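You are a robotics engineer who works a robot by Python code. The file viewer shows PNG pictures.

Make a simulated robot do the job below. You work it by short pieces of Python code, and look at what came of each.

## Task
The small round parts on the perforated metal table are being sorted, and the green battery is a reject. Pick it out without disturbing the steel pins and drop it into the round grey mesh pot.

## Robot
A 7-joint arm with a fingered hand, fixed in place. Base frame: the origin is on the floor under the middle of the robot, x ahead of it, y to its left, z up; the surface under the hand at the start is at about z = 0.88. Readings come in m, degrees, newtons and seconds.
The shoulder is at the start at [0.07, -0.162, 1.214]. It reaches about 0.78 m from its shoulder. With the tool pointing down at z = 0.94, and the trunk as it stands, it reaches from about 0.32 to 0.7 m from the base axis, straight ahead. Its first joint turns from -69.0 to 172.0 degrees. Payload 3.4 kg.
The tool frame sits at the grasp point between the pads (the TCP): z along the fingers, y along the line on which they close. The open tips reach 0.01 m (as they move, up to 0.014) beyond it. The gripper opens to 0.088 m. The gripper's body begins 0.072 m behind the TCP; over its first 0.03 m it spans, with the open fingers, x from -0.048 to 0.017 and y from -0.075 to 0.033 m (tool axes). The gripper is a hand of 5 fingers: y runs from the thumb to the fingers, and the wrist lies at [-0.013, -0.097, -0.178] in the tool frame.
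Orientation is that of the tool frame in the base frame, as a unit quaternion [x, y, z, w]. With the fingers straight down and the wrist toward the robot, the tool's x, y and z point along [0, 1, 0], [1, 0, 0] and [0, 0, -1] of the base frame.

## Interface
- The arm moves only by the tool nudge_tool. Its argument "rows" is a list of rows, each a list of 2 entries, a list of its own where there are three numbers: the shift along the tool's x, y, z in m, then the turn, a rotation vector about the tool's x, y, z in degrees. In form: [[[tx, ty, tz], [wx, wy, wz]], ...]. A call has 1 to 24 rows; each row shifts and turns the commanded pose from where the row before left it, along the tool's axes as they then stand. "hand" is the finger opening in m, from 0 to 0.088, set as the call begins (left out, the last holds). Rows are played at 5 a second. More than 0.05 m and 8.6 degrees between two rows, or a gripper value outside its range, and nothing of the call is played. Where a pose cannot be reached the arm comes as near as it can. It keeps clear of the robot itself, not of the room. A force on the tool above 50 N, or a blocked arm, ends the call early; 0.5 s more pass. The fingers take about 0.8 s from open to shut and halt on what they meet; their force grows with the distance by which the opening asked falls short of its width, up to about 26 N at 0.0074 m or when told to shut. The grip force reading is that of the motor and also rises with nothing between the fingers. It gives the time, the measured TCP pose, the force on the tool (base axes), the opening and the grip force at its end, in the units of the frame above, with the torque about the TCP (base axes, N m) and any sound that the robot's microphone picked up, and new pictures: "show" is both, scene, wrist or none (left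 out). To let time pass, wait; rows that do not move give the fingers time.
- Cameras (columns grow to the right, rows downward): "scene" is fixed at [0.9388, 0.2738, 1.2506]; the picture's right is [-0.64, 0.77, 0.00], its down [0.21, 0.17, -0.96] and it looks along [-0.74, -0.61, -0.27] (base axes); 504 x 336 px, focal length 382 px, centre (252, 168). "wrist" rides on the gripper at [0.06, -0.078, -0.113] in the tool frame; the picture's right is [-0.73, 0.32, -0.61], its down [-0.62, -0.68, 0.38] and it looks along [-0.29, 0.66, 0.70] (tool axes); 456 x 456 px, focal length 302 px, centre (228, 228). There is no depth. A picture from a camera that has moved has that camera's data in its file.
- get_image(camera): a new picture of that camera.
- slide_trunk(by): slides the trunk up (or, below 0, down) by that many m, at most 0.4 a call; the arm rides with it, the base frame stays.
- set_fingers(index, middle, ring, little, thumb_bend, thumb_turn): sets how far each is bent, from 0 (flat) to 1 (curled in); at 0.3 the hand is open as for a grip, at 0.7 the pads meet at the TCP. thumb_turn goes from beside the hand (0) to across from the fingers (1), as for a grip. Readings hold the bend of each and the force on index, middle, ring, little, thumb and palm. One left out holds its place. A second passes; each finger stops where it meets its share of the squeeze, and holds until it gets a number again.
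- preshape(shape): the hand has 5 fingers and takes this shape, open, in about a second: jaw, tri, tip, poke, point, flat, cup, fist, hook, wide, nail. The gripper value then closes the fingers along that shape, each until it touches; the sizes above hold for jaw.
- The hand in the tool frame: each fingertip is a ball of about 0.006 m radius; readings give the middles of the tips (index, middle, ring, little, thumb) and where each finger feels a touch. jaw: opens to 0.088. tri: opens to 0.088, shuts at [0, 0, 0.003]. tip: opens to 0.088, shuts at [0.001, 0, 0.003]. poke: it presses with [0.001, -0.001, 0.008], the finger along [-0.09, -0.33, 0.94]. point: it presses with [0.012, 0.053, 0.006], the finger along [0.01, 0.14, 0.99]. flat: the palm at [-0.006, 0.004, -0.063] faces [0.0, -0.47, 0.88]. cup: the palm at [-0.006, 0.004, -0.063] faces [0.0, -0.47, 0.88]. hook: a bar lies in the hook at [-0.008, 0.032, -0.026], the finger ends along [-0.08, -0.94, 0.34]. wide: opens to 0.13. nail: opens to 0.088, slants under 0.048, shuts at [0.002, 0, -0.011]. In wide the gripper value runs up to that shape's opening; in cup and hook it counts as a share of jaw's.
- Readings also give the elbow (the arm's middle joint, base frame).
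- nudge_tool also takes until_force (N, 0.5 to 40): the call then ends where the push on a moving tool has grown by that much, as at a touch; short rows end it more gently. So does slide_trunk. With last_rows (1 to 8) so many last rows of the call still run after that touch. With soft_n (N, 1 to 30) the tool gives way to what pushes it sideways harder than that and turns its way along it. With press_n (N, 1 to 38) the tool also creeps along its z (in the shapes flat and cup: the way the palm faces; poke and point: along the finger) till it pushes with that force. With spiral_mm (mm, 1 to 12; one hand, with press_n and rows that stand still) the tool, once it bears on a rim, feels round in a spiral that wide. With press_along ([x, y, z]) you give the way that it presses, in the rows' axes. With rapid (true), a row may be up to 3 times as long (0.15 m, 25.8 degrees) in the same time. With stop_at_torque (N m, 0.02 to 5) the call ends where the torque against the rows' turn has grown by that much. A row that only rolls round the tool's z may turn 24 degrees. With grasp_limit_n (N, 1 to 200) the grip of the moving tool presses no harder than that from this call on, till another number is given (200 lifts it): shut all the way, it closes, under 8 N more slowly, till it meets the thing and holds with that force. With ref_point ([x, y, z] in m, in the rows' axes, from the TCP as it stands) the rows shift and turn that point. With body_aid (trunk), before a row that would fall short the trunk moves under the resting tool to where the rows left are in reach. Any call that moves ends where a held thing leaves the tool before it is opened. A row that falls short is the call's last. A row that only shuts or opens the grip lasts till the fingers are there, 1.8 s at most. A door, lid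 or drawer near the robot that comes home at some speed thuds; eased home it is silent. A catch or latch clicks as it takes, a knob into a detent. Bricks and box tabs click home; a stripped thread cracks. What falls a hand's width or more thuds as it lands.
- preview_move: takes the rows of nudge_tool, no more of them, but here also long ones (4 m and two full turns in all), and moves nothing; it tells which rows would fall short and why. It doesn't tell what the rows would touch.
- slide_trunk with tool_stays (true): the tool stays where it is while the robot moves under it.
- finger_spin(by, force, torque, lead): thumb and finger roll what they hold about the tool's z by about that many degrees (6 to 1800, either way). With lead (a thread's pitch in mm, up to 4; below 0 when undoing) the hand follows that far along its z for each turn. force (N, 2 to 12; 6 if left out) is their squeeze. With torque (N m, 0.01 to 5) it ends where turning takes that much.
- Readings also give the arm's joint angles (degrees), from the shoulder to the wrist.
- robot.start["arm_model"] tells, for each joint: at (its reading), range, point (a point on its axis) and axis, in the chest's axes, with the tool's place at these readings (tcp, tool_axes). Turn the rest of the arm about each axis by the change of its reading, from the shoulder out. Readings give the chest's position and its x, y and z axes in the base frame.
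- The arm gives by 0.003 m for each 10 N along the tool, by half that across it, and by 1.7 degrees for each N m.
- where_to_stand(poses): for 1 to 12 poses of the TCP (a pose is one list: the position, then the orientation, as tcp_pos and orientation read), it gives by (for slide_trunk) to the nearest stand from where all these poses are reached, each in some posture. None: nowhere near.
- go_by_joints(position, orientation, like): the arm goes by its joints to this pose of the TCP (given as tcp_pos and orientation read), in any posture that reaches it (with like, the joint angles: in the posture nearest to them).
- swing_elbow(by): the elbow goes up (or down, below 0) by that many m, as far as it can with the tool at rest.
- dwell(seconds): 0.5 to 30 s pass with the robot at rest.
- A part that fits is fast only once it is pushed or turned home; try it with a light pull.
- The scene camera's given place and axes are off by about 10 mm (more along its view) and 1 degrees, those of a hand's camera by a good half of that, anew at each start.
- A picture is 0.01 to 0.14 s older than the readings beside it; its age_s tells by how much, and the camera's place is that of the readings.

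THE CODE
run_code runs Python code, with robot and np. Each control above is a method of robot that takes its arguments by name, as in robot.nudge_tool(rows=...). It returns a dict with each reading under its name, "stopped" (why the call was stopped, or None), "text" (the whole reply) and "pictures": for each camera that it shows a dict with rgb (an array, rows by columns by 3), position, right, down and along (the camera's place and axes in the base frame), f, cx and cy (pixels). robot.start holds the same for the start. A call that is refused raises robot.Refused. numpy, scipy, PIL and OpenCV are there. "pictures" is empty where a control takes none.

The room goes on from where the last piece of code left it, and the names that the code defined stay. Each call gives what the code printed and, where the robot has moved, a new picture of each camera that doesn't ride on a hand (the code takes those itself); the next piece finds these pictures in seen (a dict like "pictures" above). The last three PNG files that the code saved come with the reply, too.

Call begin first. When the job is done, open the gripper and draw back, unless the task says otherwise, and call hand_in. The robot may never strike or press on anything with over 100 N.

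Request:
begin()

```text
The code runs in /workdir/runs/start0.
clock: 0.0
tcp_pos: [0.2646, -0.3725, 1.2686]
orientation: [0.706, 0.708, 0.001, 0.0]
ft_force: [-0.1, -0.7, -0.3]
wrist_torque: [-0.01, 0.02, 0.0]
opening: 0.0876
grasp_force: 0.1
shape: jaw
bend: [0.3, 0.3, 0.3, 0.3, 0.3, 0.97]
finger forces: [0.1, 0.0, 0.0, 0.1, 0.0, 0.1]
fingertips: [[0.0049, 0.0488, 0.0016], [-0.0088, 0.0497, 0.0026], [-0.0229, 0.0505, 0.0001], [-0.0358, 0.048, -0.0161], [0.0003, -0.0501, 0.0008]]
joint angles: [58.9, 125.2, -21.5, 120.8, 120.5, -77.6, 13.9]
elbow: [-0.0648, -0.4176, 1.3225]
trunk travel left (down, up): [-0.7, 0.24]
chest position: [-0.002, -0.003, 1.2137]
chest axes: [[1.0, 0.0002, 0.0007], [-0.0002, 1.0, 0.0023], [-0.0007, -0.0023, 1.0]]
at 0 s; pictures: scene
```

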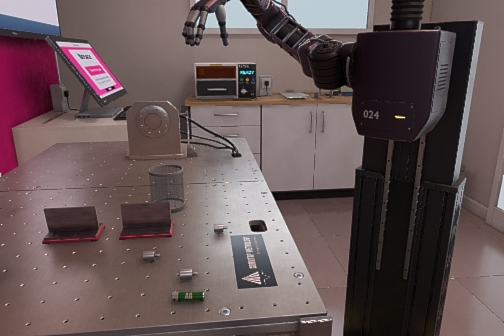

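```python
from PIL import Image
import json
print({k:(v if k!='pictures' else None) for k,v in robot.start.items()})
def save(p,name,s=2,box=None):
    im=Image.fromarray(p['rgb'])
    if box: im=im.crop(box)
    im=im.resize((int(im.width*s),int(im.height*s)),Image.LANCZOS); im.save(name)
r=robot.get_image(camera='scene'); print(r.keys()); 
ps=r['pictures']['scene']; save(ps,'s.png',3)
r=robot.get_image(camera='wrist'); pw=r['pictures']['wrist']; save(pw,'w.png',2)
print({k:v for k,v in pw.items() if k!='rgb'})
print({k:v for k,v in ps.items() if k!='rgb'})
```

```text
{'stopped': None, 'text': 'clock: 0.0\ntcp_pos: [0.2646, -0.3725, 1.2686]\norientation: [0.706, 0.708, 0.001, 0.0]\nft_force: [-0.1, -0.7, -0.3]\nwrist_torque: [-0.01, 0.02, 0.0]\nopening: 0.0876\ngrasp_force: 0.1\nshape: jaw\nbend: [0.3, 0.3, 0.3, 0.3, 0.3, 0.97]\nfinger forces: [0.1, 0.0, 0.0, 0.1, 0.0, 0.1]\nfingertips: [[0.0049, 0.0488, 0.0016], [-0.0088, 0.0497, 0.0026], [-0.0229, 0.0505, 0.0001], [-0.0358, 0.048, -0.0161], [0.0003, -0.0501, 0.0008]]\njoint angles: [58.9, 125.2, -21.5, 120.8, 120.5, -77.6, 13.9]\nelbow: [-0.0648, -0.4176, 1.3225]\ntrunk travel left (down, up): [-0.7, 0.24]\nchest position: [-0.002, -0.003, 1.2137]\nchest axes: [[1.0, 0.0002, 0.0007], [-0.0002, 1.0, 0.0023], [-0.0007, -0.0023, 1.0]]', 'clock': 0.0, 'tcp_pos': [0.2646, -0.3725, 1.2686], 'orientation': [0.706, 0.708, 0.001, 0.0], 'ft_force': [-0.1, -0.7, -0.3], 'wrist_torque': [-0.01, 0.02, 0.0], 'opening': 0.0876, 'grasp_force': 0.1, 'shape': 'jaw', 'bend': [0.3, 0.3, 0.3, 0.3, 0.3, 0.97], 'finger forces': [0.1, 0.0, 0.0, 0.1, 0.0, 0.1], 'fingertips': [[0.0049, 0.0488, 0.0016], [-0.0088, 0.0497, 0.0026], [-0.0229, 0.0505, 0.0001], [-0.0358, 0.048, -0.0161], [0.0003, -0.0501, 0.0008]], 'joint angles': [58.9, 125.2, -21.5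, 120.8, 120.5, -77.6, 13.9], 'elbow': [-0.0648, -0.4176, 1.3225], 'trunk travel left (down, up)': [-0.7, 0.24], 'chest position': [-0.002, -0.003, 1.2137], 'chest axes': [[1.0, 0.0002, 0.0007], [-0.0002, 1.0, 0.0023], [-0.0007, -0.0023, 1.0]], 'pictures': None, 'arm_model': {'at': [58.91, 125.24, -21.53, 120.77, 120.45, -77.61, 13.9], 'range': [[-66.0, 170.0], [-23.0, 147.0], [-147.0, 147.0], [2.0, 144.0], [-164.0, 164.0], [-81.0, 81.0], [-172.0, 172.0]], 'point': [[0.0708, -0.0923, 0.0002], [0.0708, -0.1589, 0.0003], [0.025, -0.2345, 0.0281], [-0.0608, -0.417, 0.1114], [0.0119, -0.4203, 0.1613], [0.1693, -0.3782, 0.232], [0.2024, -0.3784, 0.188]], 'axis': [[0.0, -1.0, 0.0023], [-0.5169, -0.002, -0.856], [-0.494, -0.816, 0.3002], [-0.4606, 0.5384, 0.7057], [0.8863, 0.2367, 0.398], [0.1927, -0.9701, 0.1477], [0.6014, -0.0022, -0.7989]], 'slides': [False, False, False, False, False, False, False], 'tcp': [0.2661, -0.3661, 0.0541], 'tool_axes': [[-0.0008, 1.0, -0.0033], [1.0, 0.0008, -0.0005], [-0.0005, -0.0033, -1.0]]}}
dict_keys(['stopped', 'text', 'taken', 'pictures'])
{'position': array([ 0.1871, -0.3124,  1.3796]), 'right': array([ 0.3221, -0.7268,  0.6066]), 'down': array([-0.6803, -0.6233, -0.3855]), 'along': array([ 0.6583, -0.2885, -0.6953]), 'f': 302.2, 'cx': 228.0, 'cy': 228.0, 'age_s': 0.04}
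{'position': array([0.9388, 0.2738, 1.2506]), 'right': array([-0.6366,  0.7712,  0.    ]), 'down': array([ 0.2112,  0.1744, -0.9618]), 'along': array([-0.7417, -0.6123, -0.2739]), 'f': 381.9, 'cx': 252.0, 'cy': 168.0, 'age_s': 0.028}
at 0 s; pictures: s.png, w.png
```

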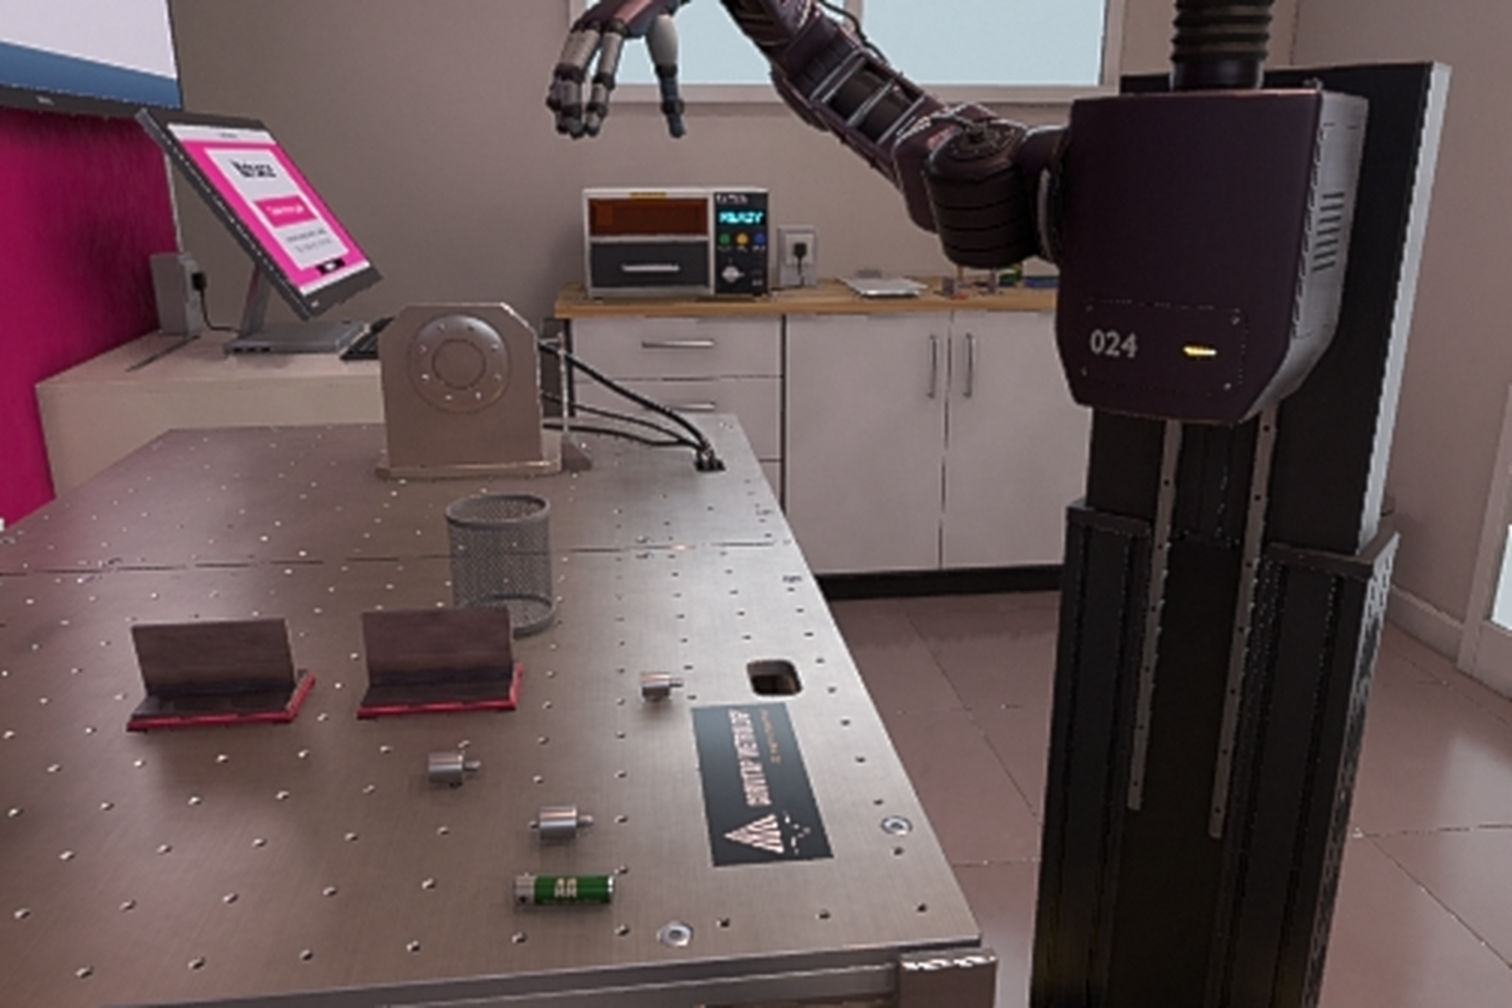

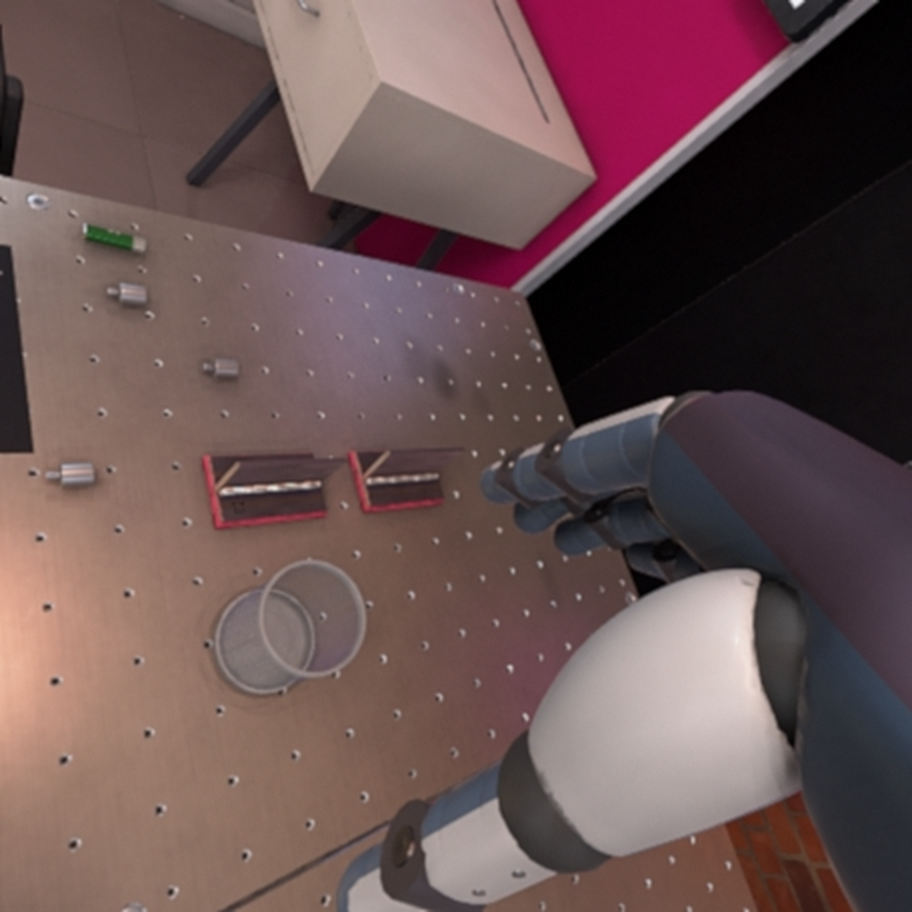

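```python
from scipy.spatial.transform import Rotation as R
np.set_printoptions(precision=4,suppress=True)
def ray(p,u,v):
    d=np.array(p['along'])+np.array(p['right'])*(u-p['cx'])/p['f']+np.array(p['down'])*(v-p['cy'])/p['f']
    return np.array(p['position']),d/np.linalg.norm(d)
def onz(p,u,v,z):
    o,d=ray(p,u,v); return o+d*(z-o[2])/d[2]
def tri(rs):
    A=np.zeros((3,3));b=np.zeros(3)
    for o,d in rs:
        M=np.eye(3)-np.outer(d,d);A+=M;b+=M@o
    x=np.linalg.solve(A,b)
    return x,[np.linalg.norm(np.cross(x-o,d)) for o,d in rs]
def proj(p,x):
    d=np.array(x)-p['position']; z=d@p['along']
    return np.array([p['cx']+p['f']*(d@p['right'])/z,p['cy']+p['f']*(d@p['down'])/z])
pts={'bat':((564,890),(114,238)),'batA':((517,890),(145,245)),'batB':((612,889),(85,231)),'pin1':((558,822),(133,294)),'pin2':((447,768),(226,369)),'pin3':((656,685),(77,474)),'pot top':((498,510),(312,618)),'pot bot':((503,615),(265,640)),'bolt':((675,934),(38,201))}
for k,(a,b) in pts.items():
    print(k,tri([ray(ps,a[0]/3,a[1]/3),ray(pw,b[0]/2,b[1]/2)]),onz(ps,a[0]/3,a[1]/3,.887),onz(pw,b[0]/2,b[1]/2,.887))
save(ps,'s.png',8,(130,215,250,320))
```

```text
bat (array([ 0.5914, -0.1296,  0.8873]), [np.float64(0.011482794037801758), np.float64(0.011482794037801702)]) [ 0.5959 -0.1414  0.887 ] [ 0.5822 -0.1221  0.887 ]
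batA (array([ 0.6082, -0.1483,  0.8876]), [np.float64(0.010949688005513457), np.float64(0.010949688005513448)]) [ 0.6118 -0.1606  0.887 ] [ 0.5991 -0.1414  0.887 ]
batB (array([ 0.5751, -0.1119,  0.8877]), [np.float64(0.01028574720067964), np.float64(0.010285747200679572)]) [ 0.5791 -0.1224  0.887 ] [ 0.5676 -0.1047  0.887 ]
pin1 (array([ 0.5534, -0.1776,  0.8909]), [np.float64(0.011672617404173876), np.float64(0.011672617404173859)]) [ 0.5535 -0.1949  0.887 ] [ 0.5465 -0.1688  0.887 ]
pin2 (array([ 0.5561, -0.2772,  0.8895]), [np.float64(0.013477237525871896), np.float64(0.013477237525871967)]) [ 0.5563 -0.2986  0.887 ] [ 0.5456 -0.2684  0.887 ]
pin3 (array([ 0.3903, -0.2558,  0.8962]), [np.float64(0.013137396200991273), np.float64(0.013137396200991192)]) [ 0.3814 -0.2829  0.887 ] [ 0.3847 -0.245   0.887 ]
pot top (array([ 0.3706, -0.4458,  0.9822]), [np.float64(0.01871285588026835), np.float64(0.01871285588026847)]) [ 0.1603 -0.7495  0.887 ] [ 0.3956 -0.4599  0.887 ]
pot bot (array([ 0.371 , -0.4472,  0.8919]), [np.float64(0.01844832855830177), np.float64(0.01844832855830186)]) [ 0.3636 -0.4846  0.887 ] [ 0.3585 -0.4343  0.887 ]
bolt (array([ 0.5732, -0.0689,  0.88  ]), [np.float64(0.009674922800007904), np.float64(0.009674922800007821)]) [ 0.5852 -0.0706  0.887 ] [ 0.5609 -0.0656  0.887 ]
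at 0 s; pictures: s.png
```

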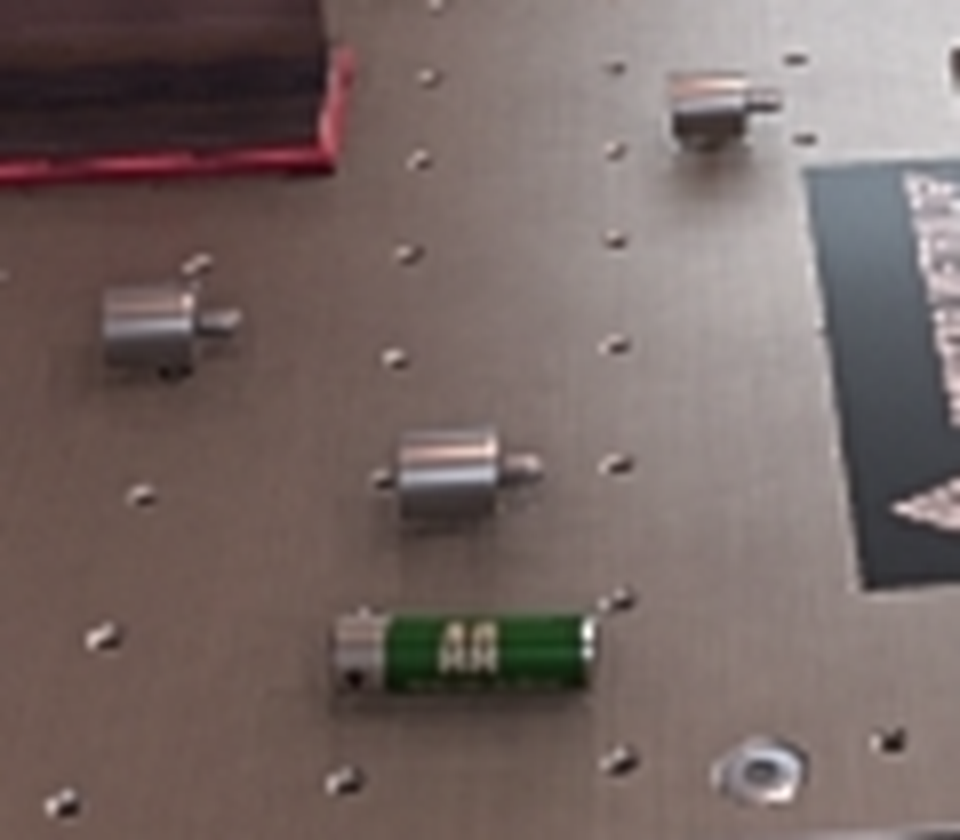

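```python
st=robot.start
def pose(r=None):
    r=r or st
    return np.array(r['tcp_pos']),R.from_quat(r['orientation'])
R0=R.from_matrix(np.array([[0,1,0],[1,0,0],[0,0,-1]]).T)
def Ryaw(a): return R.from_euler('z',a,degrees=True)*R0
def mkrows(p1,R1,step=0.03,ang=6,frm=None):
    p0,Ra=frm or pose()
    p1=np.array(p1,float)
    rv=(Ra.inv()*R1).as_rotvec()
    n=int(max(1,np.ceil(np.linalg.norm(p1-p0)/step),np.ceil(np.degrees(np.linalg.norm(rv))/ang)))
    rows=[]
    for i in range(n):
        Ri=Ra*R.from_rotvec(rv*i/n)
        rows.append([Ri.inv().apply((p1-p0)/n).tolist(),np.degrees(rv/n).tolist()])
    return rows
def brief(r):
    print({k:r.get(k) for k in ['stopped','clock','tcp_pos','orientation','ft_force','opening','grasp_force','finger forces','joint angles']})
def go(p1,R1,step=0.03,ang=6,**kw):
    global st
    rows=mkrows(p1,R1,step,ang)
    for i in range(0,len(rows),24):
        st=robot.nudge_tool(rows=rows[i:i+24],**kw)
        if st['stopped']: break
    brief(st); return st
print(robot.preview_move(rows=mkrows([0.587,-0.128,1.05],Ryaw(42)))['text'])
print(robot.where_to_stand(poses=[[0.587,-0.128,0.885]+Ryaw(42).as_quat().tolist(),[0.587,-0.128,1.05]+Ryaw(42).as_quat().tolist(),[0.37,-0.445,1.0]+Ryaw(0).as_quat().tolist()])['text'])
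```

```text
every row is in reach
fingertips at the last pose, as now bent (base frame): [[0.621, -0.091, 1.045], [0.631, -0.101, 1.044], [0.641, -0.111, 1.047], [0.648, -0.122, 1.063], [0.551, -0.161, 1.046]]
by: -0.1
at 0 s; pictures: scene
```

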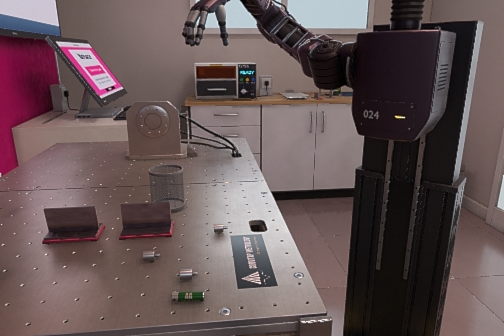

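```python
views=[(pw,pose())]
def snap(name='w.png',s=2):
    p=robot.get_image(camera='wrist')['pictures']['wrist']; views.append((p,pose())); save(p,name,s); return p
go([0.56,-0.15,1.15],Ryaw(42))
snap('w1.png')
st=robot.slide_trunk(by=-0.1); brief(st)
st=robot.preshape(shape='nail'); print(st['text'])
snap('w2.png')
```

```text
{'stopped': None, 'clock': 3.8, 'tcp_pos': [0.5622, -0.1511, 1.1445], 'orientation': [0.409, 0.913, -0.001, -0.003], 'ft_force': [0.4, 0.1, -0.7], 'opening': 0.0878, 'grasp_force': 0.1, 'finger forces': [0.0, 0.0, 0.1, 0.1, 0.0, 0.0], 'joint angles': [-47.5, 140.5, 44.2, 89.4, 130.6, -41.0, -13.1]}
{'stopped': None, 'clock': 5.6, 'tcp_pos': [0.5612, -0.15, 1.0472], 'orientation': [0.409, 0.913, -0.001, -0.003], 'ft_force': [0.3, 0.0, -0.3], 'opening': 0.0878, 'grasp_force': 0.1, 'finger forces': [0.0, 0.0, 0.0, 0.0, 0.0, 0.0], 'joint angles': [-47.2, 140.7, 43.8, 89.4, 131.1, -40.7, -13.4]}
clock: 6.5
tcp_pos: [0.562, -0.1502, 1.0456]
orientation: [0.409, 0.913, -0.001, -0.003]
ft_force: [-0.1, -0.4, -0.5]
wrist_torque: [-0.02, -0.02, -0.02]
opening: 0.0831
grasp_force: 0.1
shape: nail
bend: [0.31, 0.9, 0.93, 0.92, 0.33, 0.97]
finger forces: [0.0, 0.0, 0.0, 0.0, 0.0, 0.1]
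fingertips: [[0.0, 0.0491, 0.0026], [-0.0081, -0.0031, -0.036], [-0.0221, -0.0044, -0.0432], [-0.0307, -0.0076, -0.0468], [0.0003, -0.0501, 0.0008]]
joint angles: [-47.3, 140.7, 43.8, 89.4, 131.1, -40.7, -13.4]
elbow: [0.2679, -0.3412, 1.2687]
trunk travel left (down, up): [-0.6, 0.34]
chest position: [0.0006, -0.0011, 1.1139]
chest axes: [[1.0, 0.0, -0.0009], [0.0, 1.0, 0.0017], [0.0009, -0.0017, 1.0]]
at 7 s; pictures: scene, w1.png, w2.png
```

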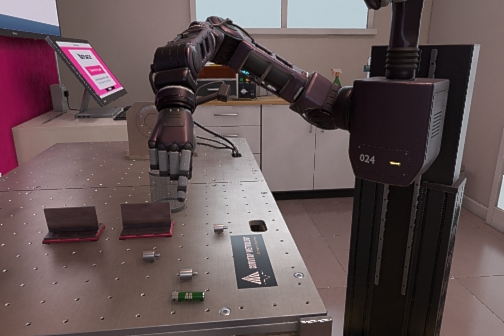

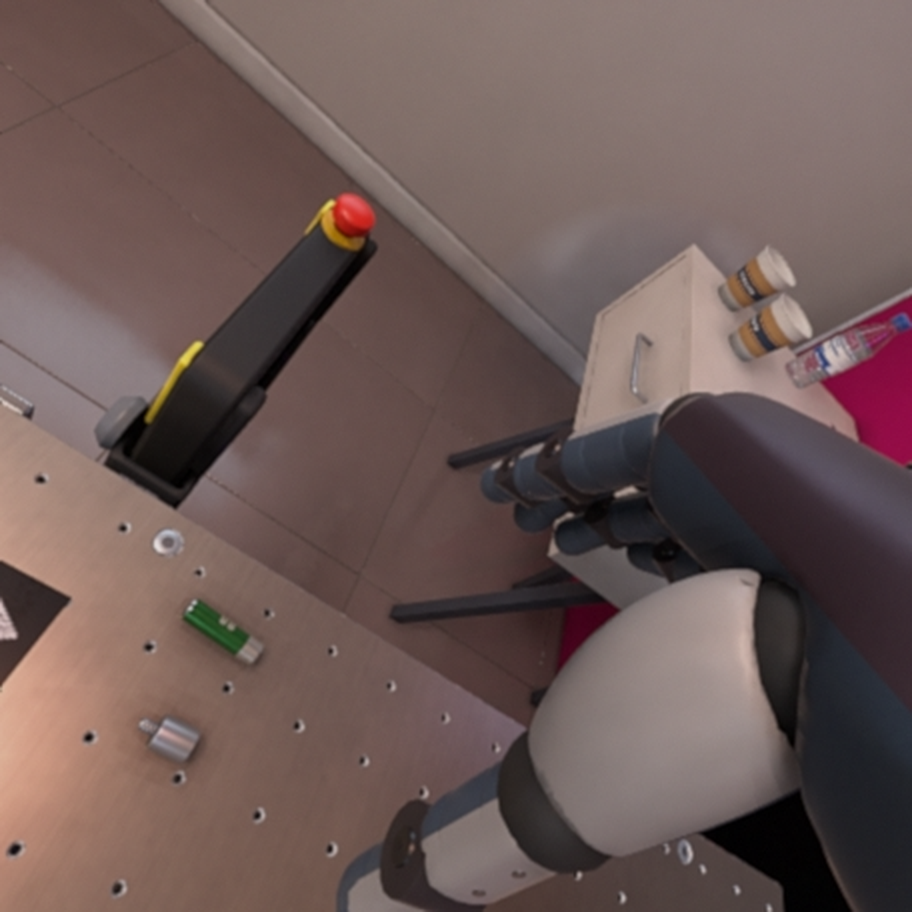

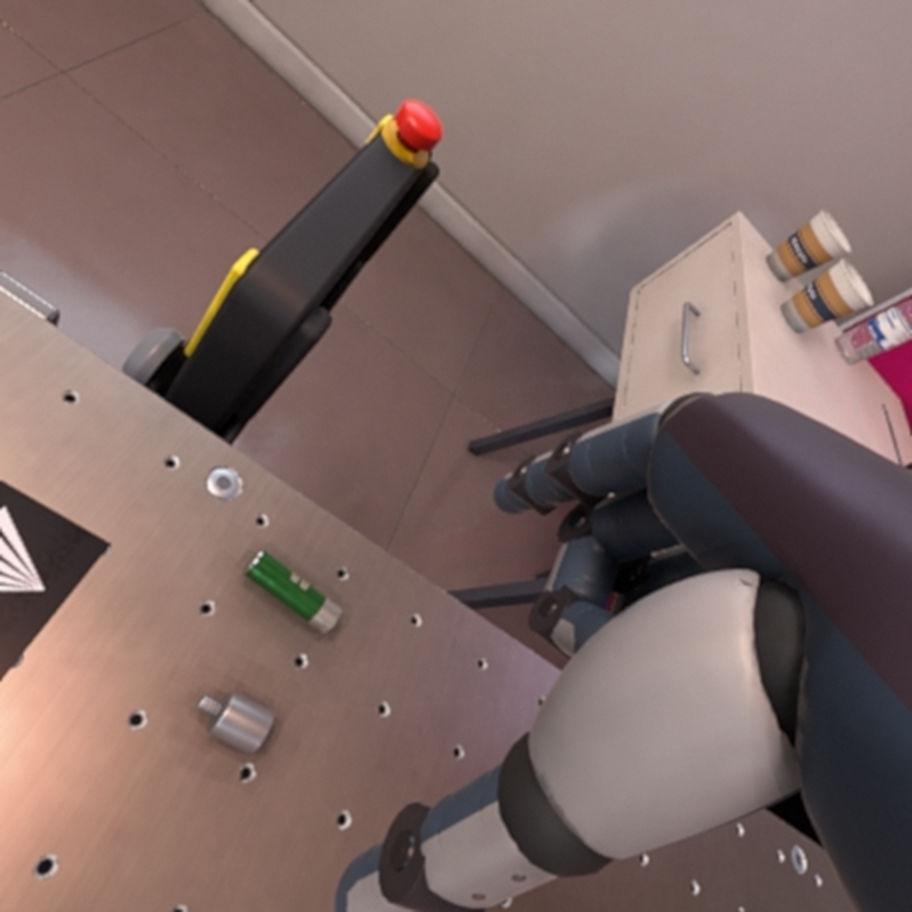

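```python
go([0.56,-0.17,1.0],Ryaw(10),hand=0.03)
snap('w1.png')
go([0.57,-0.17,1.0],Ryaw(75))
snap('w2.png')
go([0.575,-0.138,0.96],Ryaw(42))
snap('w3.png')
print(st['text'])
```

```text
{'stopped': None, 'clock': 8.3, 'tcp_pos': [0.5606, -0.1701, 1.0017], 'orientation': [0.642, 0.767, 0.001, 0.003], 'ft_force': [0.4, 0.4, -0.6], 'opening': 0.0299, 'grasp_force': 0.1, 'finger forces': [0.1, 0.0, 0.1, 0.1, 0.0, 0.1], 'joint angles': [-44.8, 142.4, 36.0, 102.9, 89.5, -35.7, 52.5]}
{'stopped': None, 'clock': 11.2, 'tcp_pos': [0.5712, -0.1702, 0.999], 'orientation': [0.127, 0.992, 0.003, -0.001], 'ft_force': [0.1, -0.4, 0.0], 'opening': 0.0299, 'grasp_force': 0.0, 'finger forces': [0.1, 0.0, 0.0, 0.1, 0.1, 0.1], 'joint angles': [-67.6, 139.5, 60.7, 69.2, 143.5, -62.6, -62.1]}
{'stopped': None, 'clock': 12.9, 'tcp_pos': [0.5746, -0.1387, 0.9586], 'orientation': [0.41, 0.912, -0.002, -0.001], 'ft_force': [-0.2, 0.0, 0.0], 'opening': 0.0299, 'grasp_force': 0.2, 'finger forces': [0.0, 0.0, 0.1, 0.0, 0.0, 0.0], 'joint angles': [-55.7, 144.4, 38.3, 90.5, 129.2, -27.1, -13.4]}
clock: 12.9
tcp_pos: [0.5746, -0.1387, 0.9586]
orientation: [0.41, 0.912, -0.002, -0.001]
ft_force: [-0.2, 0.0, 0.0]
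wrist_torque: [0.0, 0.03, 0.03]
opening: 0.0299
grasp_force: 0.2
shape: nail
bend: [0.66, 0.93, 0.95, 0.96, 0.48, 1.0]
finger forces: [0.0, 0.0, 0.1, 0.0, 0.0, 0.0]
fingertips: [[0.0014, 0.0214, -0.0096], [-0.0084, -0.0034, -0.0397], [-0.0207, -0.0056, -0.0464], [-0.0303, -0.0063, -0.0519], [0.0011, -0.0216, -0.0113]]
joint angles: [-55.7, 144.4, 38.3, 90.5, 129.2, -27.1, -13.4]
elbow: [0.2971, -0.3281, 1.2429]
joints allow a turn about the tool's z of: [0.0, -30.0]
trunk travel left (down, up): [-0.6, 0.34]
chest position: [0.0009, -0.002, 1.1147]
chest axes: [[1.0, 0.0, -0.0009], [0.0, 1.0, 0.0018], [0.0009, -0.0018, 1.0]]
at 13 s; pictures: scene, w1.png, w2.png, w3.png
```

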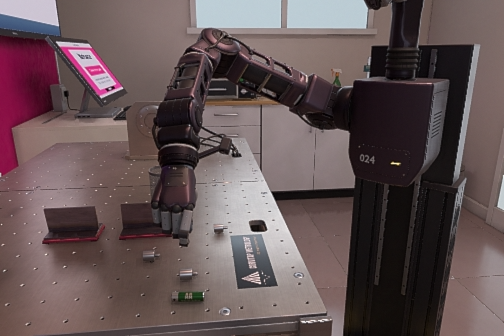

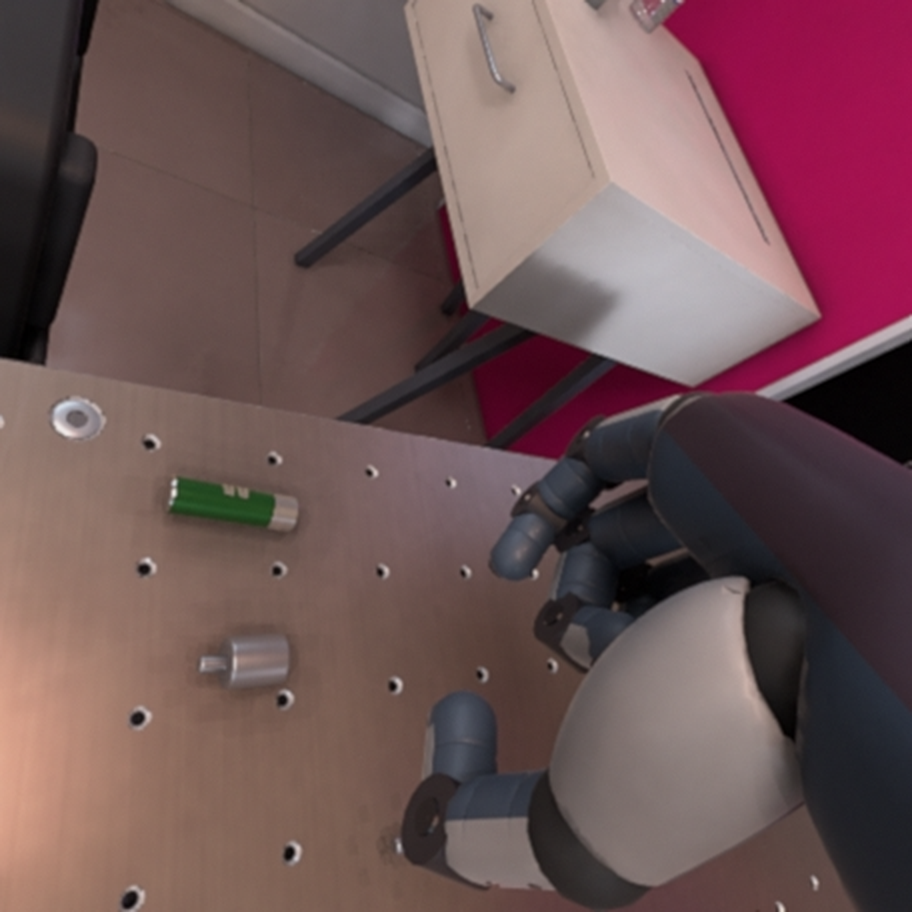

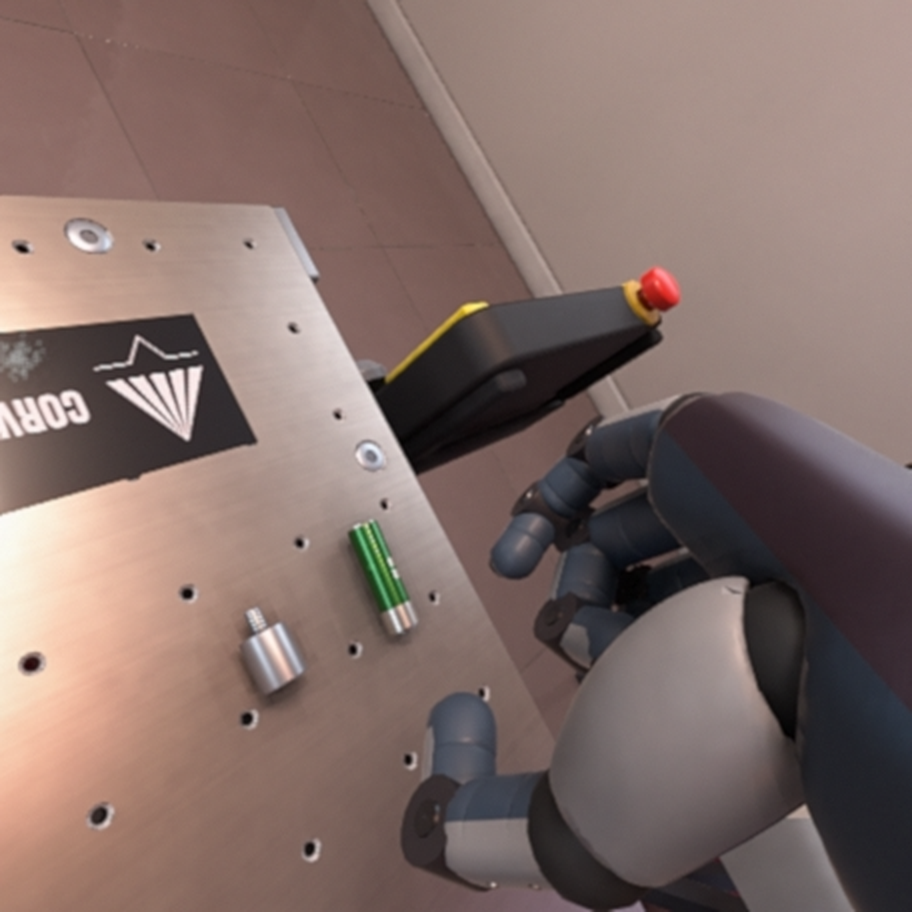

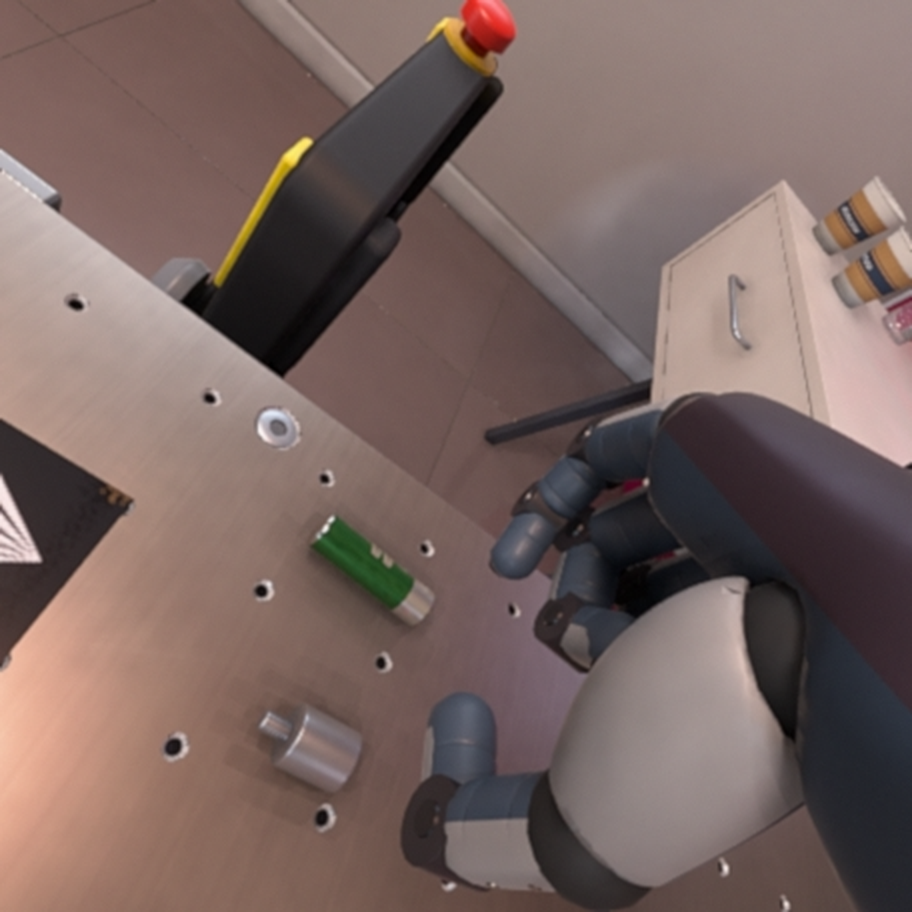

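```python
from scipy.optimize import least_squares
L={'bolt':{0:(38,201),1:(168,542),2:(224,483),3:(77,418),4:(370,456),5:(278,428)},
'h1':{1:(200,572),2:(262,520),3:(151,442),4:(385,504),5:(326,478)},
'h2':{1:(269,613),2:(342,573),3:(274,458),4:(433,597),5:(427,548)},
'h3':{1:(150,647),2:(207,608),3:(146,568),4:(301,543),5:(263,591)},
'h4':{1:(228,688),2:(301,661),3:(279,570),4:(355,650),5:(383,662)},
'h5':{1:(89,737),2:(137,719),3:(139,717),4:(188,593),5:(175,746)},
'h6':{1:(178,778),2:(247,773),3:(285,699),4:(248,719),5:(324,818)},
'h0':{1:(124,527),2:(172,462),4:(338,414),5:(210,397)},
'hm':{1:(41,479),2:(70,397),4:(293,328),5:(76,302)}}
def corr(p,x):
    M=np.array([p['right'],p['down'],p['along']]).T
    q=dict(p); q['position']=p['position']+M@x[:3]
    M2=M@R.from_rotvec(x[3:6]).as_matrix()
    q['right'],q['down'],q['along']=M2.T
    return q
names=list(L)
x0=np.concatenate([np.zeros(6),[0.88]]+[onz(views[5][0],*(np.array(L[k][5])/2),0.88)[:2] for k in names])
def res(x):
    out=[]
    for i,k in enumerate(names):
        X=np.r_[x[7+2*i:9+2*i],x[6]]
        for v,uv in L[k].items():
            out+=list(proj(corr(views[v][0],x),X)-np.array(uv)/2)
    out+=list(x[:3]/0.005*0.7)+list(x[3:6]/0.01*0.7)
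    return np.array(out)
s=least_squares(res,x0); cal=s.x[:6]
print(s.x[:3],np.degrees(s.x[3:6]),s.x[6],np.sqrt(np.mean(s.fun**2)),np.sqrt(np.mean(res(x0)**2)))
print(dict(zip(names,s.x[7:].reshape(-1,2))))
print(np.sqrt(np.diag(np.linalg.inv(s.jac.T@s.jac)))[:9])
zt=s.x[6]
B={'g':{1:(190,610),2:(256,565),3:(172,496),4:(363,527),5:(322,533)},'s':{1:(256,654),2:(332,621),3:(297,514),4:(403,627),5:(424,610)},'pin':{1:(176,740),2:(244,724),3:(259,661),4:(273,659),5:(318,748)}}
for k in B:
    print(k,tri([ray(corr(views[v][0],cal),uv[0]/2,uv[1]/2) for v,uv in B[k].items()]))
# fingertips check
p,(t,Rr)=views[5]
for f in [0,4]:
    X=t+Rr.apply(st['fingertips'][f]); print(proj(p,X)*2,proj(corr(p,cal),X)*2)
```

```text
[-0.0022 -0.0137  0.0074] [0.5746 0.1761 0.5406] 0.8811516390803814 0.4696098897606788 5.528216628777958
{'bolt': array([ 0.5886, -0.0483]), 'h1': array([ 0.6021, -0.07  ]), 'h2': array([ 0.6369, -0.1053]), 'h3': array([ 0.5669, -0.1051]), 'h4': array([ 0.6019, -0.1403]), 'h5': array([ 0.5317, -0.1397]), 'h6': array([ 0.5666, -0.1752]), 'h0': array([ 0.5671, -0.0348]), 'hm': array([0.5321, 0.0005])}
[0.0043 0.0028 0.0049 0.0028 0.0021 0.0035 0.007  0.0007 0.0009]
g (array([ 0.5882, -0.0924,  0.8914]), [np.float64(0.0006781022780621721), np.float64(0.0010888240032273285), np.float64(0.0008911935424786246), np.float64(0.0006160894007189015), np.float64(0.0004491410080282235)])
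s (array([ 0.618 , -0.1281,  0.8917]), [np.float64(0.0011180070177903324), np.float64(0.0008813462913081586), np.float64(0.0009234582482259558), np.float64(0.0009797704314413985), np.float64(0.00021814832117071262)])
pin (array([ 0.5666, -0.156 ,  0.8905]), [np.float64(0.0008315475726971732), np.float64(0.0007005960220375745), np.float64(0.00011821733475770537), np.float64(0.000640596262502996), np.float64(0.0007477268271905336)])
[497.047  490.4264] [507.2921 554.2592]
[445.3951 637.9458] [456.7087 727.2396]
at 13 s; pictures: none, as the robot has not moved
```

```python
ft5=np.array(st['fingertips'])
def res2(x):
    out=list(res(x))
    p,(t,Rr)=views[5]
    for f,uv in [(0,(512,556)),(4,(462,724))]:
        out+=list((proj(corr(p,x),t+Rr.apply(ft5[f]))-np.array(uv)/2)*0.4)
    return np.array(out)
s=least_squares(res2,s.x); cal=s.x[:6]; zt=s.x[6]
print(s.x[:3],np.degrees(s.x[3:6]),s.x[6],np.sqrt(np.mean(s.fun**2)))
print(dict(zip(names,s.x[7:].reshape(-1,2))))
E={}
for k in B:
    E[k]=tri([ray(corr(views[v][0],cal),uv[0]/2,uv[1]/2) for v,uv in B[k].items()])[0]; print(k,E[k])
from PIL import ImageDraw
def overlay(p,c,ang,Ln=0.05,rad=0.0072,S=6,half=50):
    q=corr(p,cal); a=np.array([np.cos(np.radians(ang)),np.sin(np.radians(ang)),0]); n=np.cross([0,0,1],a)
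    u=proj(q,c); box=(int(u[0])-half,int(u[1])-half,int(u[0])+half,int(u[1])+half)
    im=Image.fromarray(p['rgb']).crop(box).resize((2*half*S,2*half*S),Image.BICUBIC); d=ImageDraw.Draw(im)
    for e in (-1,1):
        P=[tuple((proj(q,c+a*e*Ln/2+rad*(np.cos(t)*n+np.sin(t)*np.array([0,0,1])))-box[:2])*S) for t in np.linspace(0,2*np.pi,30)]
        d.line(P,fill=(255,255,0))
    return im
c=(E['g']+E['s'])/2; c[2]=zt+0.0072; d=E['s']-E['g']; ang=np.degrees(np.arctan2(d[1],d[0])); print(c,ang,np.linalg.norm(d))
ims=[overlay(views[v][0],c,ang) for v in (2,3,4,5)]
W=Image.new('RGB',(1200,1200))
for i,im in enumerate(ims): W.paste(im,(600*(i%2),600*(i//2)))
W.save('o.png')
```

```text
[-0.0032 -0.0132  0.0082] [0.5923 0.1905 0.5156] 0.8796452712165959 0.46834700977067156
{'bolt': array([ 0.5886, -0.0482]), 'h1': array([ 0.602 , -0.0699]), 'h2': array([ 0.6369, -0.1052]), 'h3': array([ 0.5668, -0.1051]), 'h4': array([ 0.6019, -0.1402]), 'h5': array([ 0.5316, -0.1397]), 'h6': array([ 0.5665, -0.1752]), 'h0': array([ 0.567 , -0.0347]), 'hm': array([0.532 , 0.0006])}
g [ 0.5882 -0.0924  0.8899]
s [ 0.618  -0.128   0.8902]
pin [ 0.5665 -0.156   0.8889]
[ 0.6031 -0.1102  0.8868] -50.08872791679506 0.046466309099739964
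at 13 s; pictures: o.png
```

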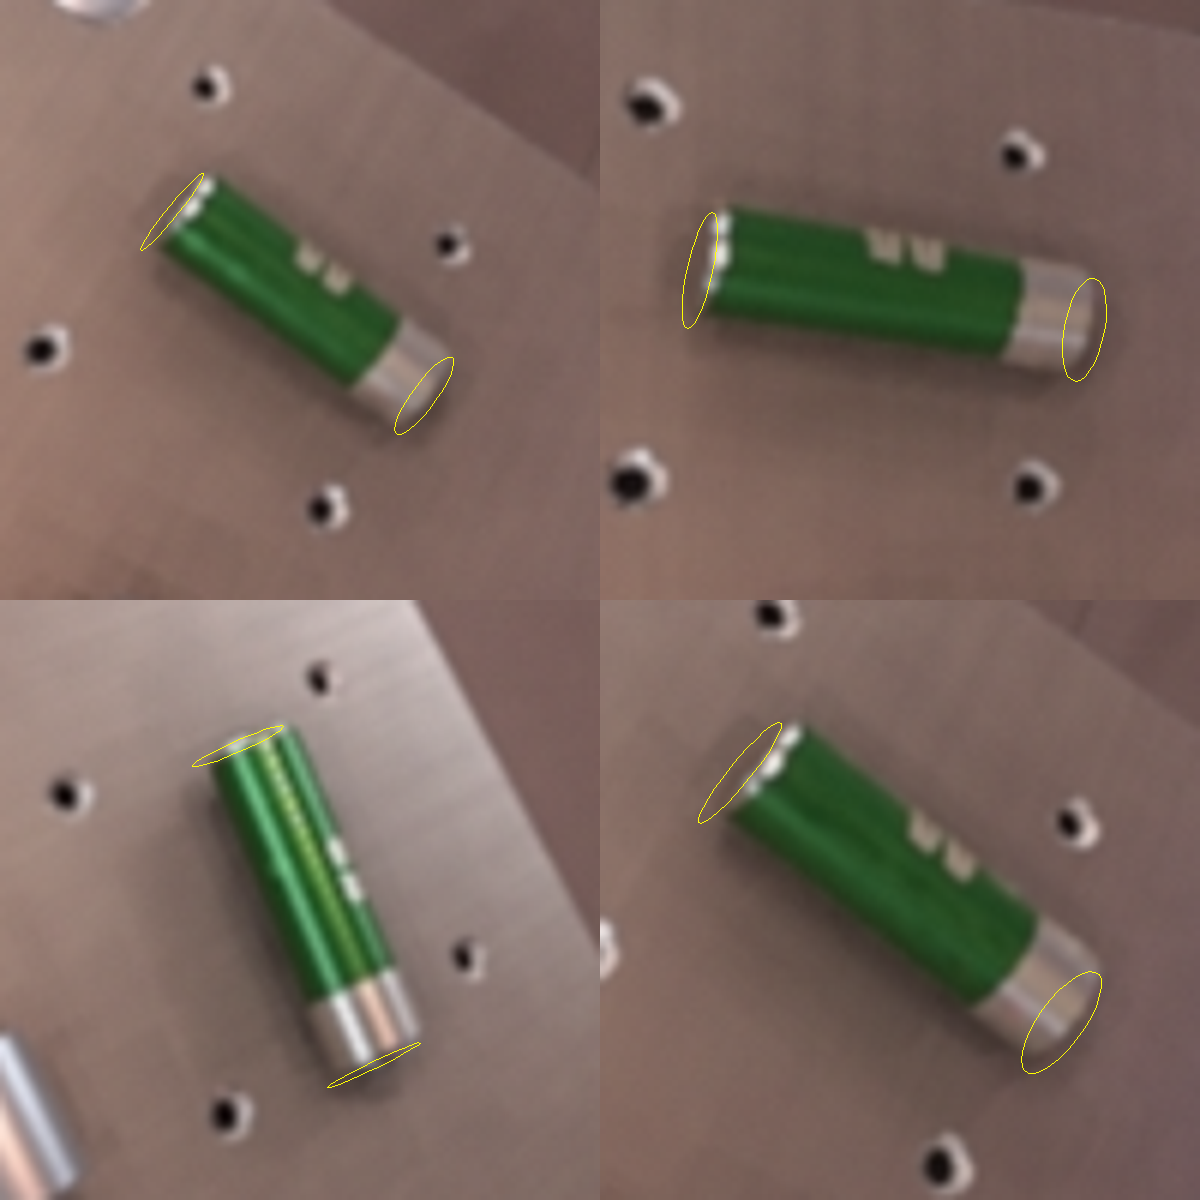

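```python
p,(t,Rr)=views[5]; q=corr(p,cal)
o,d=ray(q,428/2,818/2); o=Rr.inv().apply(o-t); d=Rr.inv().apply(d)
for xx in (0.006,0.009,0.012): print('thumb joint',o+d*(xx-o[0])/d[0])
bat=np.array([0.6043,-0.1092,0.887]); Rg=Ryaw(40)
print('pin in tool',Rg.inv().apply(E['pin']-np.r_[bat[:2],0.875]))
rows=mkrows([*bat[:2],0.96],Rg); rows+=mkrows([*bat[:2],0.87],Rg,frm=(np.r_[bat[:2],0.96],Rg))
print(robot.preview_move(rows=rows)['text'])
```

```text
thumb joint [ 0.006  -0.0399 -0.0175]
thumb joint [ 0.009  -0.0411 -0.0221]
thumb joint [ 0.012  -0.0423 -0.0267]
pin in tool [-0.0115 -0.059  -0.0139]
would fall short: row 3, 4, 5 (row 3: joint 1, 2 at its end (1 is at the shoulder); short by 0.008 m and 0.0 degrees; another posture of the arm reaches the last pose; with body_aid the robot looks for a place from which the rows are in reach)
fingertips at the last pose, as now bent (base frame): [[0.619, -0.095, 0.881], [0.605, -0.118, 0.91], [0.612, -0.129, 0.917], [0.617, -0.136, 0.923], [0.586, -0.122, 0.882]]
at 13 s; pictures: scene
```

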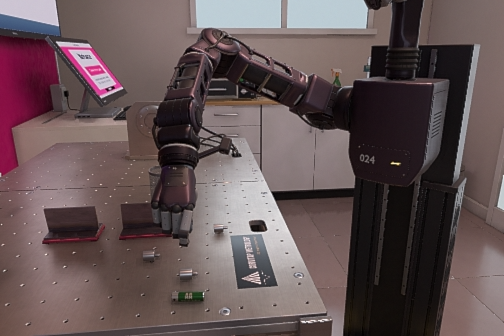

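```python
st=robot.slide_trunk(by=-0.1,tool_stays=True); brief(st)
go([*bat[:2],0.95],Rg,hand=0.024); print(st['fingertips'])
snap('w1.png')
st=robot.preshape(shape='tip')
st=robot.nudge_tool(rows=[[[0,0,0],[0,0,0]]]*3,hand=0.026); print(st['text'])
snap('w2.png')
print(robot.preview_move(rows=mkrows([*bat[:2],0.87],Rg))['text'])
```

```text
{'stopped': None, 'clock': 15.0, 'tcp_pos': [0.576, -0.1394, 0.9584], 'orientation': [0.41, 0.912, -0.002, -0.001], 'ft_force': [-0.7, -0.7, -0.3], 'opening': 0.0299, 'grasp_force': 0.0, 'finger forces': [0.1, 0.0, 0.0, 0.0, 0.0, 0.0], 'joint angles': [-47.3, 144.3, 43.9, 85.0, 134.5, -42.1, -14.9]}
{'stopped': None, 'clock': 15.9, 'tcp_pos': [0.6014, -0.1097, 0.9506], 'orientation': [0.423, 0.906, -0.001, 0.002], 'ft_force': [-0.1, 0.6, -0.5], 'opening': 0.0227, 'grasp_force': 0.1, 'finger forces': [0.0, 0.0, 0.0, 0.0, 0.0, 0.0], 'joint angles': [-57.0, 146.8, 56.3, 78.6, 122.9, -46.1, -6.2]}
[[0.0026, 0.0161, -0.0116], [-0.008, -0.0032, -0.0399], [-0.0211, -0.006, -0.0471], [-0.0313, -0.0076, -0.0516], [0.0019, -0.0168, -0.0116]]
clock: 18.9
tcp_pos: [0.6016, -0.1098, 0.9506]
orientation: [0.423, 0.906, -0.001, 0.002]
ft_force: [0.5, 0.4, 0.0]
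mean force: [0.06, 0.06, -0.11]
wrist_torque: [0.05, 0.03, 0.0]
opening: 0.0236
grasp_force: 0.0
shape: tip
bend: [0.58, 0.93, 0.95, 0.96, 0.6, 1.0]
finger forces: [0.1, 0.1, 0.0, 0.0, 0.1, 0.2]
fingertips: [[-0.0005, 0.0193, 0.0032], [-0.007, -0.0029, -0.0408], [-0.021, -0.0066, -0.0458], [-0.0304, -0.0068, -0.0521], [0.0005, -0.0197, 0.0037]]
joint angles: [-56.9, 146.8, 56.2, 78.7, 123.0, -46.0, -6.2]
elbow: [0.3048, -0.3101, 1.1503]
joints allow a turn about the tool's z of: [40.0, -20.0]
trunk travel left (down, up): [-0.5, 0.44]
chest position: [0.0007, -0.0017, 1.0127]
chest axes: [[1.0, 0.0, -0.001], [0.0, 1.0, 0.0016], [0.001, -0.0016, 1.0]]
every row is in reach
fingertips at the last pose, as now bent (base frame): [[0.619, -0.096, 0.866], [0.607, -0.116, 0.91], [0.613, -0.128, 0.916], [0.618, -0.136, 0.922], [0.589, -0.121, 0.867]]
at 19 s; pictures: scene, w1.png, w2.png
```

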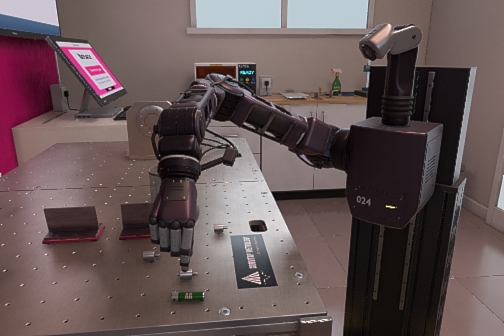

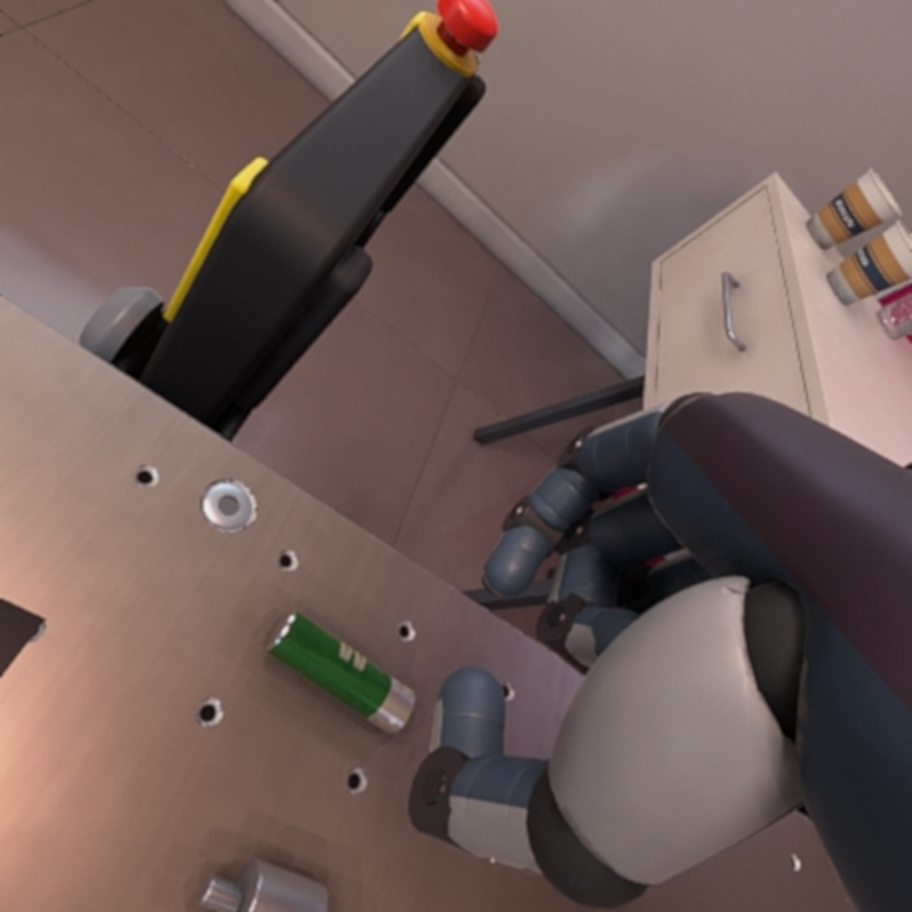

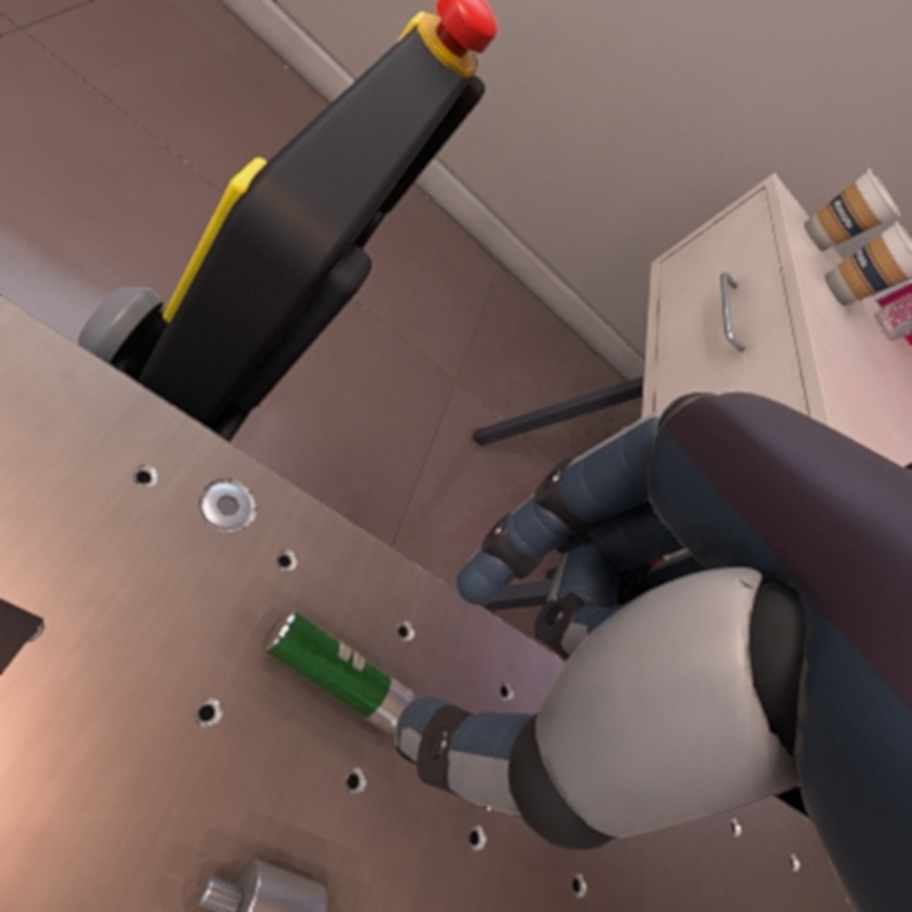

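```python
go([*bat[:2],0.915],Rg,step=0.012)
go([*bat[:2],0.915],Rg,step=0.012)
p=snap('w1.png')
ims=[overlay(views[v][0],bat,-50,Ln=0.048,half=60,S=5) for v in (3,4,6,len(views)-1)]
W=Image.new('RGB',(1200,1200))
for i,im in enumerate(ims): W.paste(im,(600*(i%2),600*(i//2)))
W.save('o.png')
```

```text
{'stopped': None, 'clock': 20.0, 'tcp_pos': [0.6041, -0.1075, 0.9147], 'orientation': [0.423, 0.906, 0.001, -0.003], 'ft_force': [-0.5, 0.2, -0.2], 'opening': 0.0236, 'grasp_force': 0.2, 'finger forces': [0.0, 0.0, 0.1, 0.0, 0.1, 0.0], 'joint angles': [-60.5, 146.8, 55.1, 79.7, 121.4, -41.7, -5.6]}
{'stopped': None, 'clock': 20.8, 'tcp_pos': [0.6051, -0.1093, 0.9164], 'orientation': [0.422, 0.907, -0.001, 0.002], 'ft_force': [-0.6, 0.2, 0.4], 'opening': 0.0236, 'grasp_force': 0.0, 'finger forces': [0.0, 0.1, 0.0, 0.0, 0.0, 0.1], 'joint angles': [-60.3, 146.8, 54.9, 79.8, 121.0, -41.7, -6.0]}
at 21 s; pictures: scene, w1.png, o.png
```

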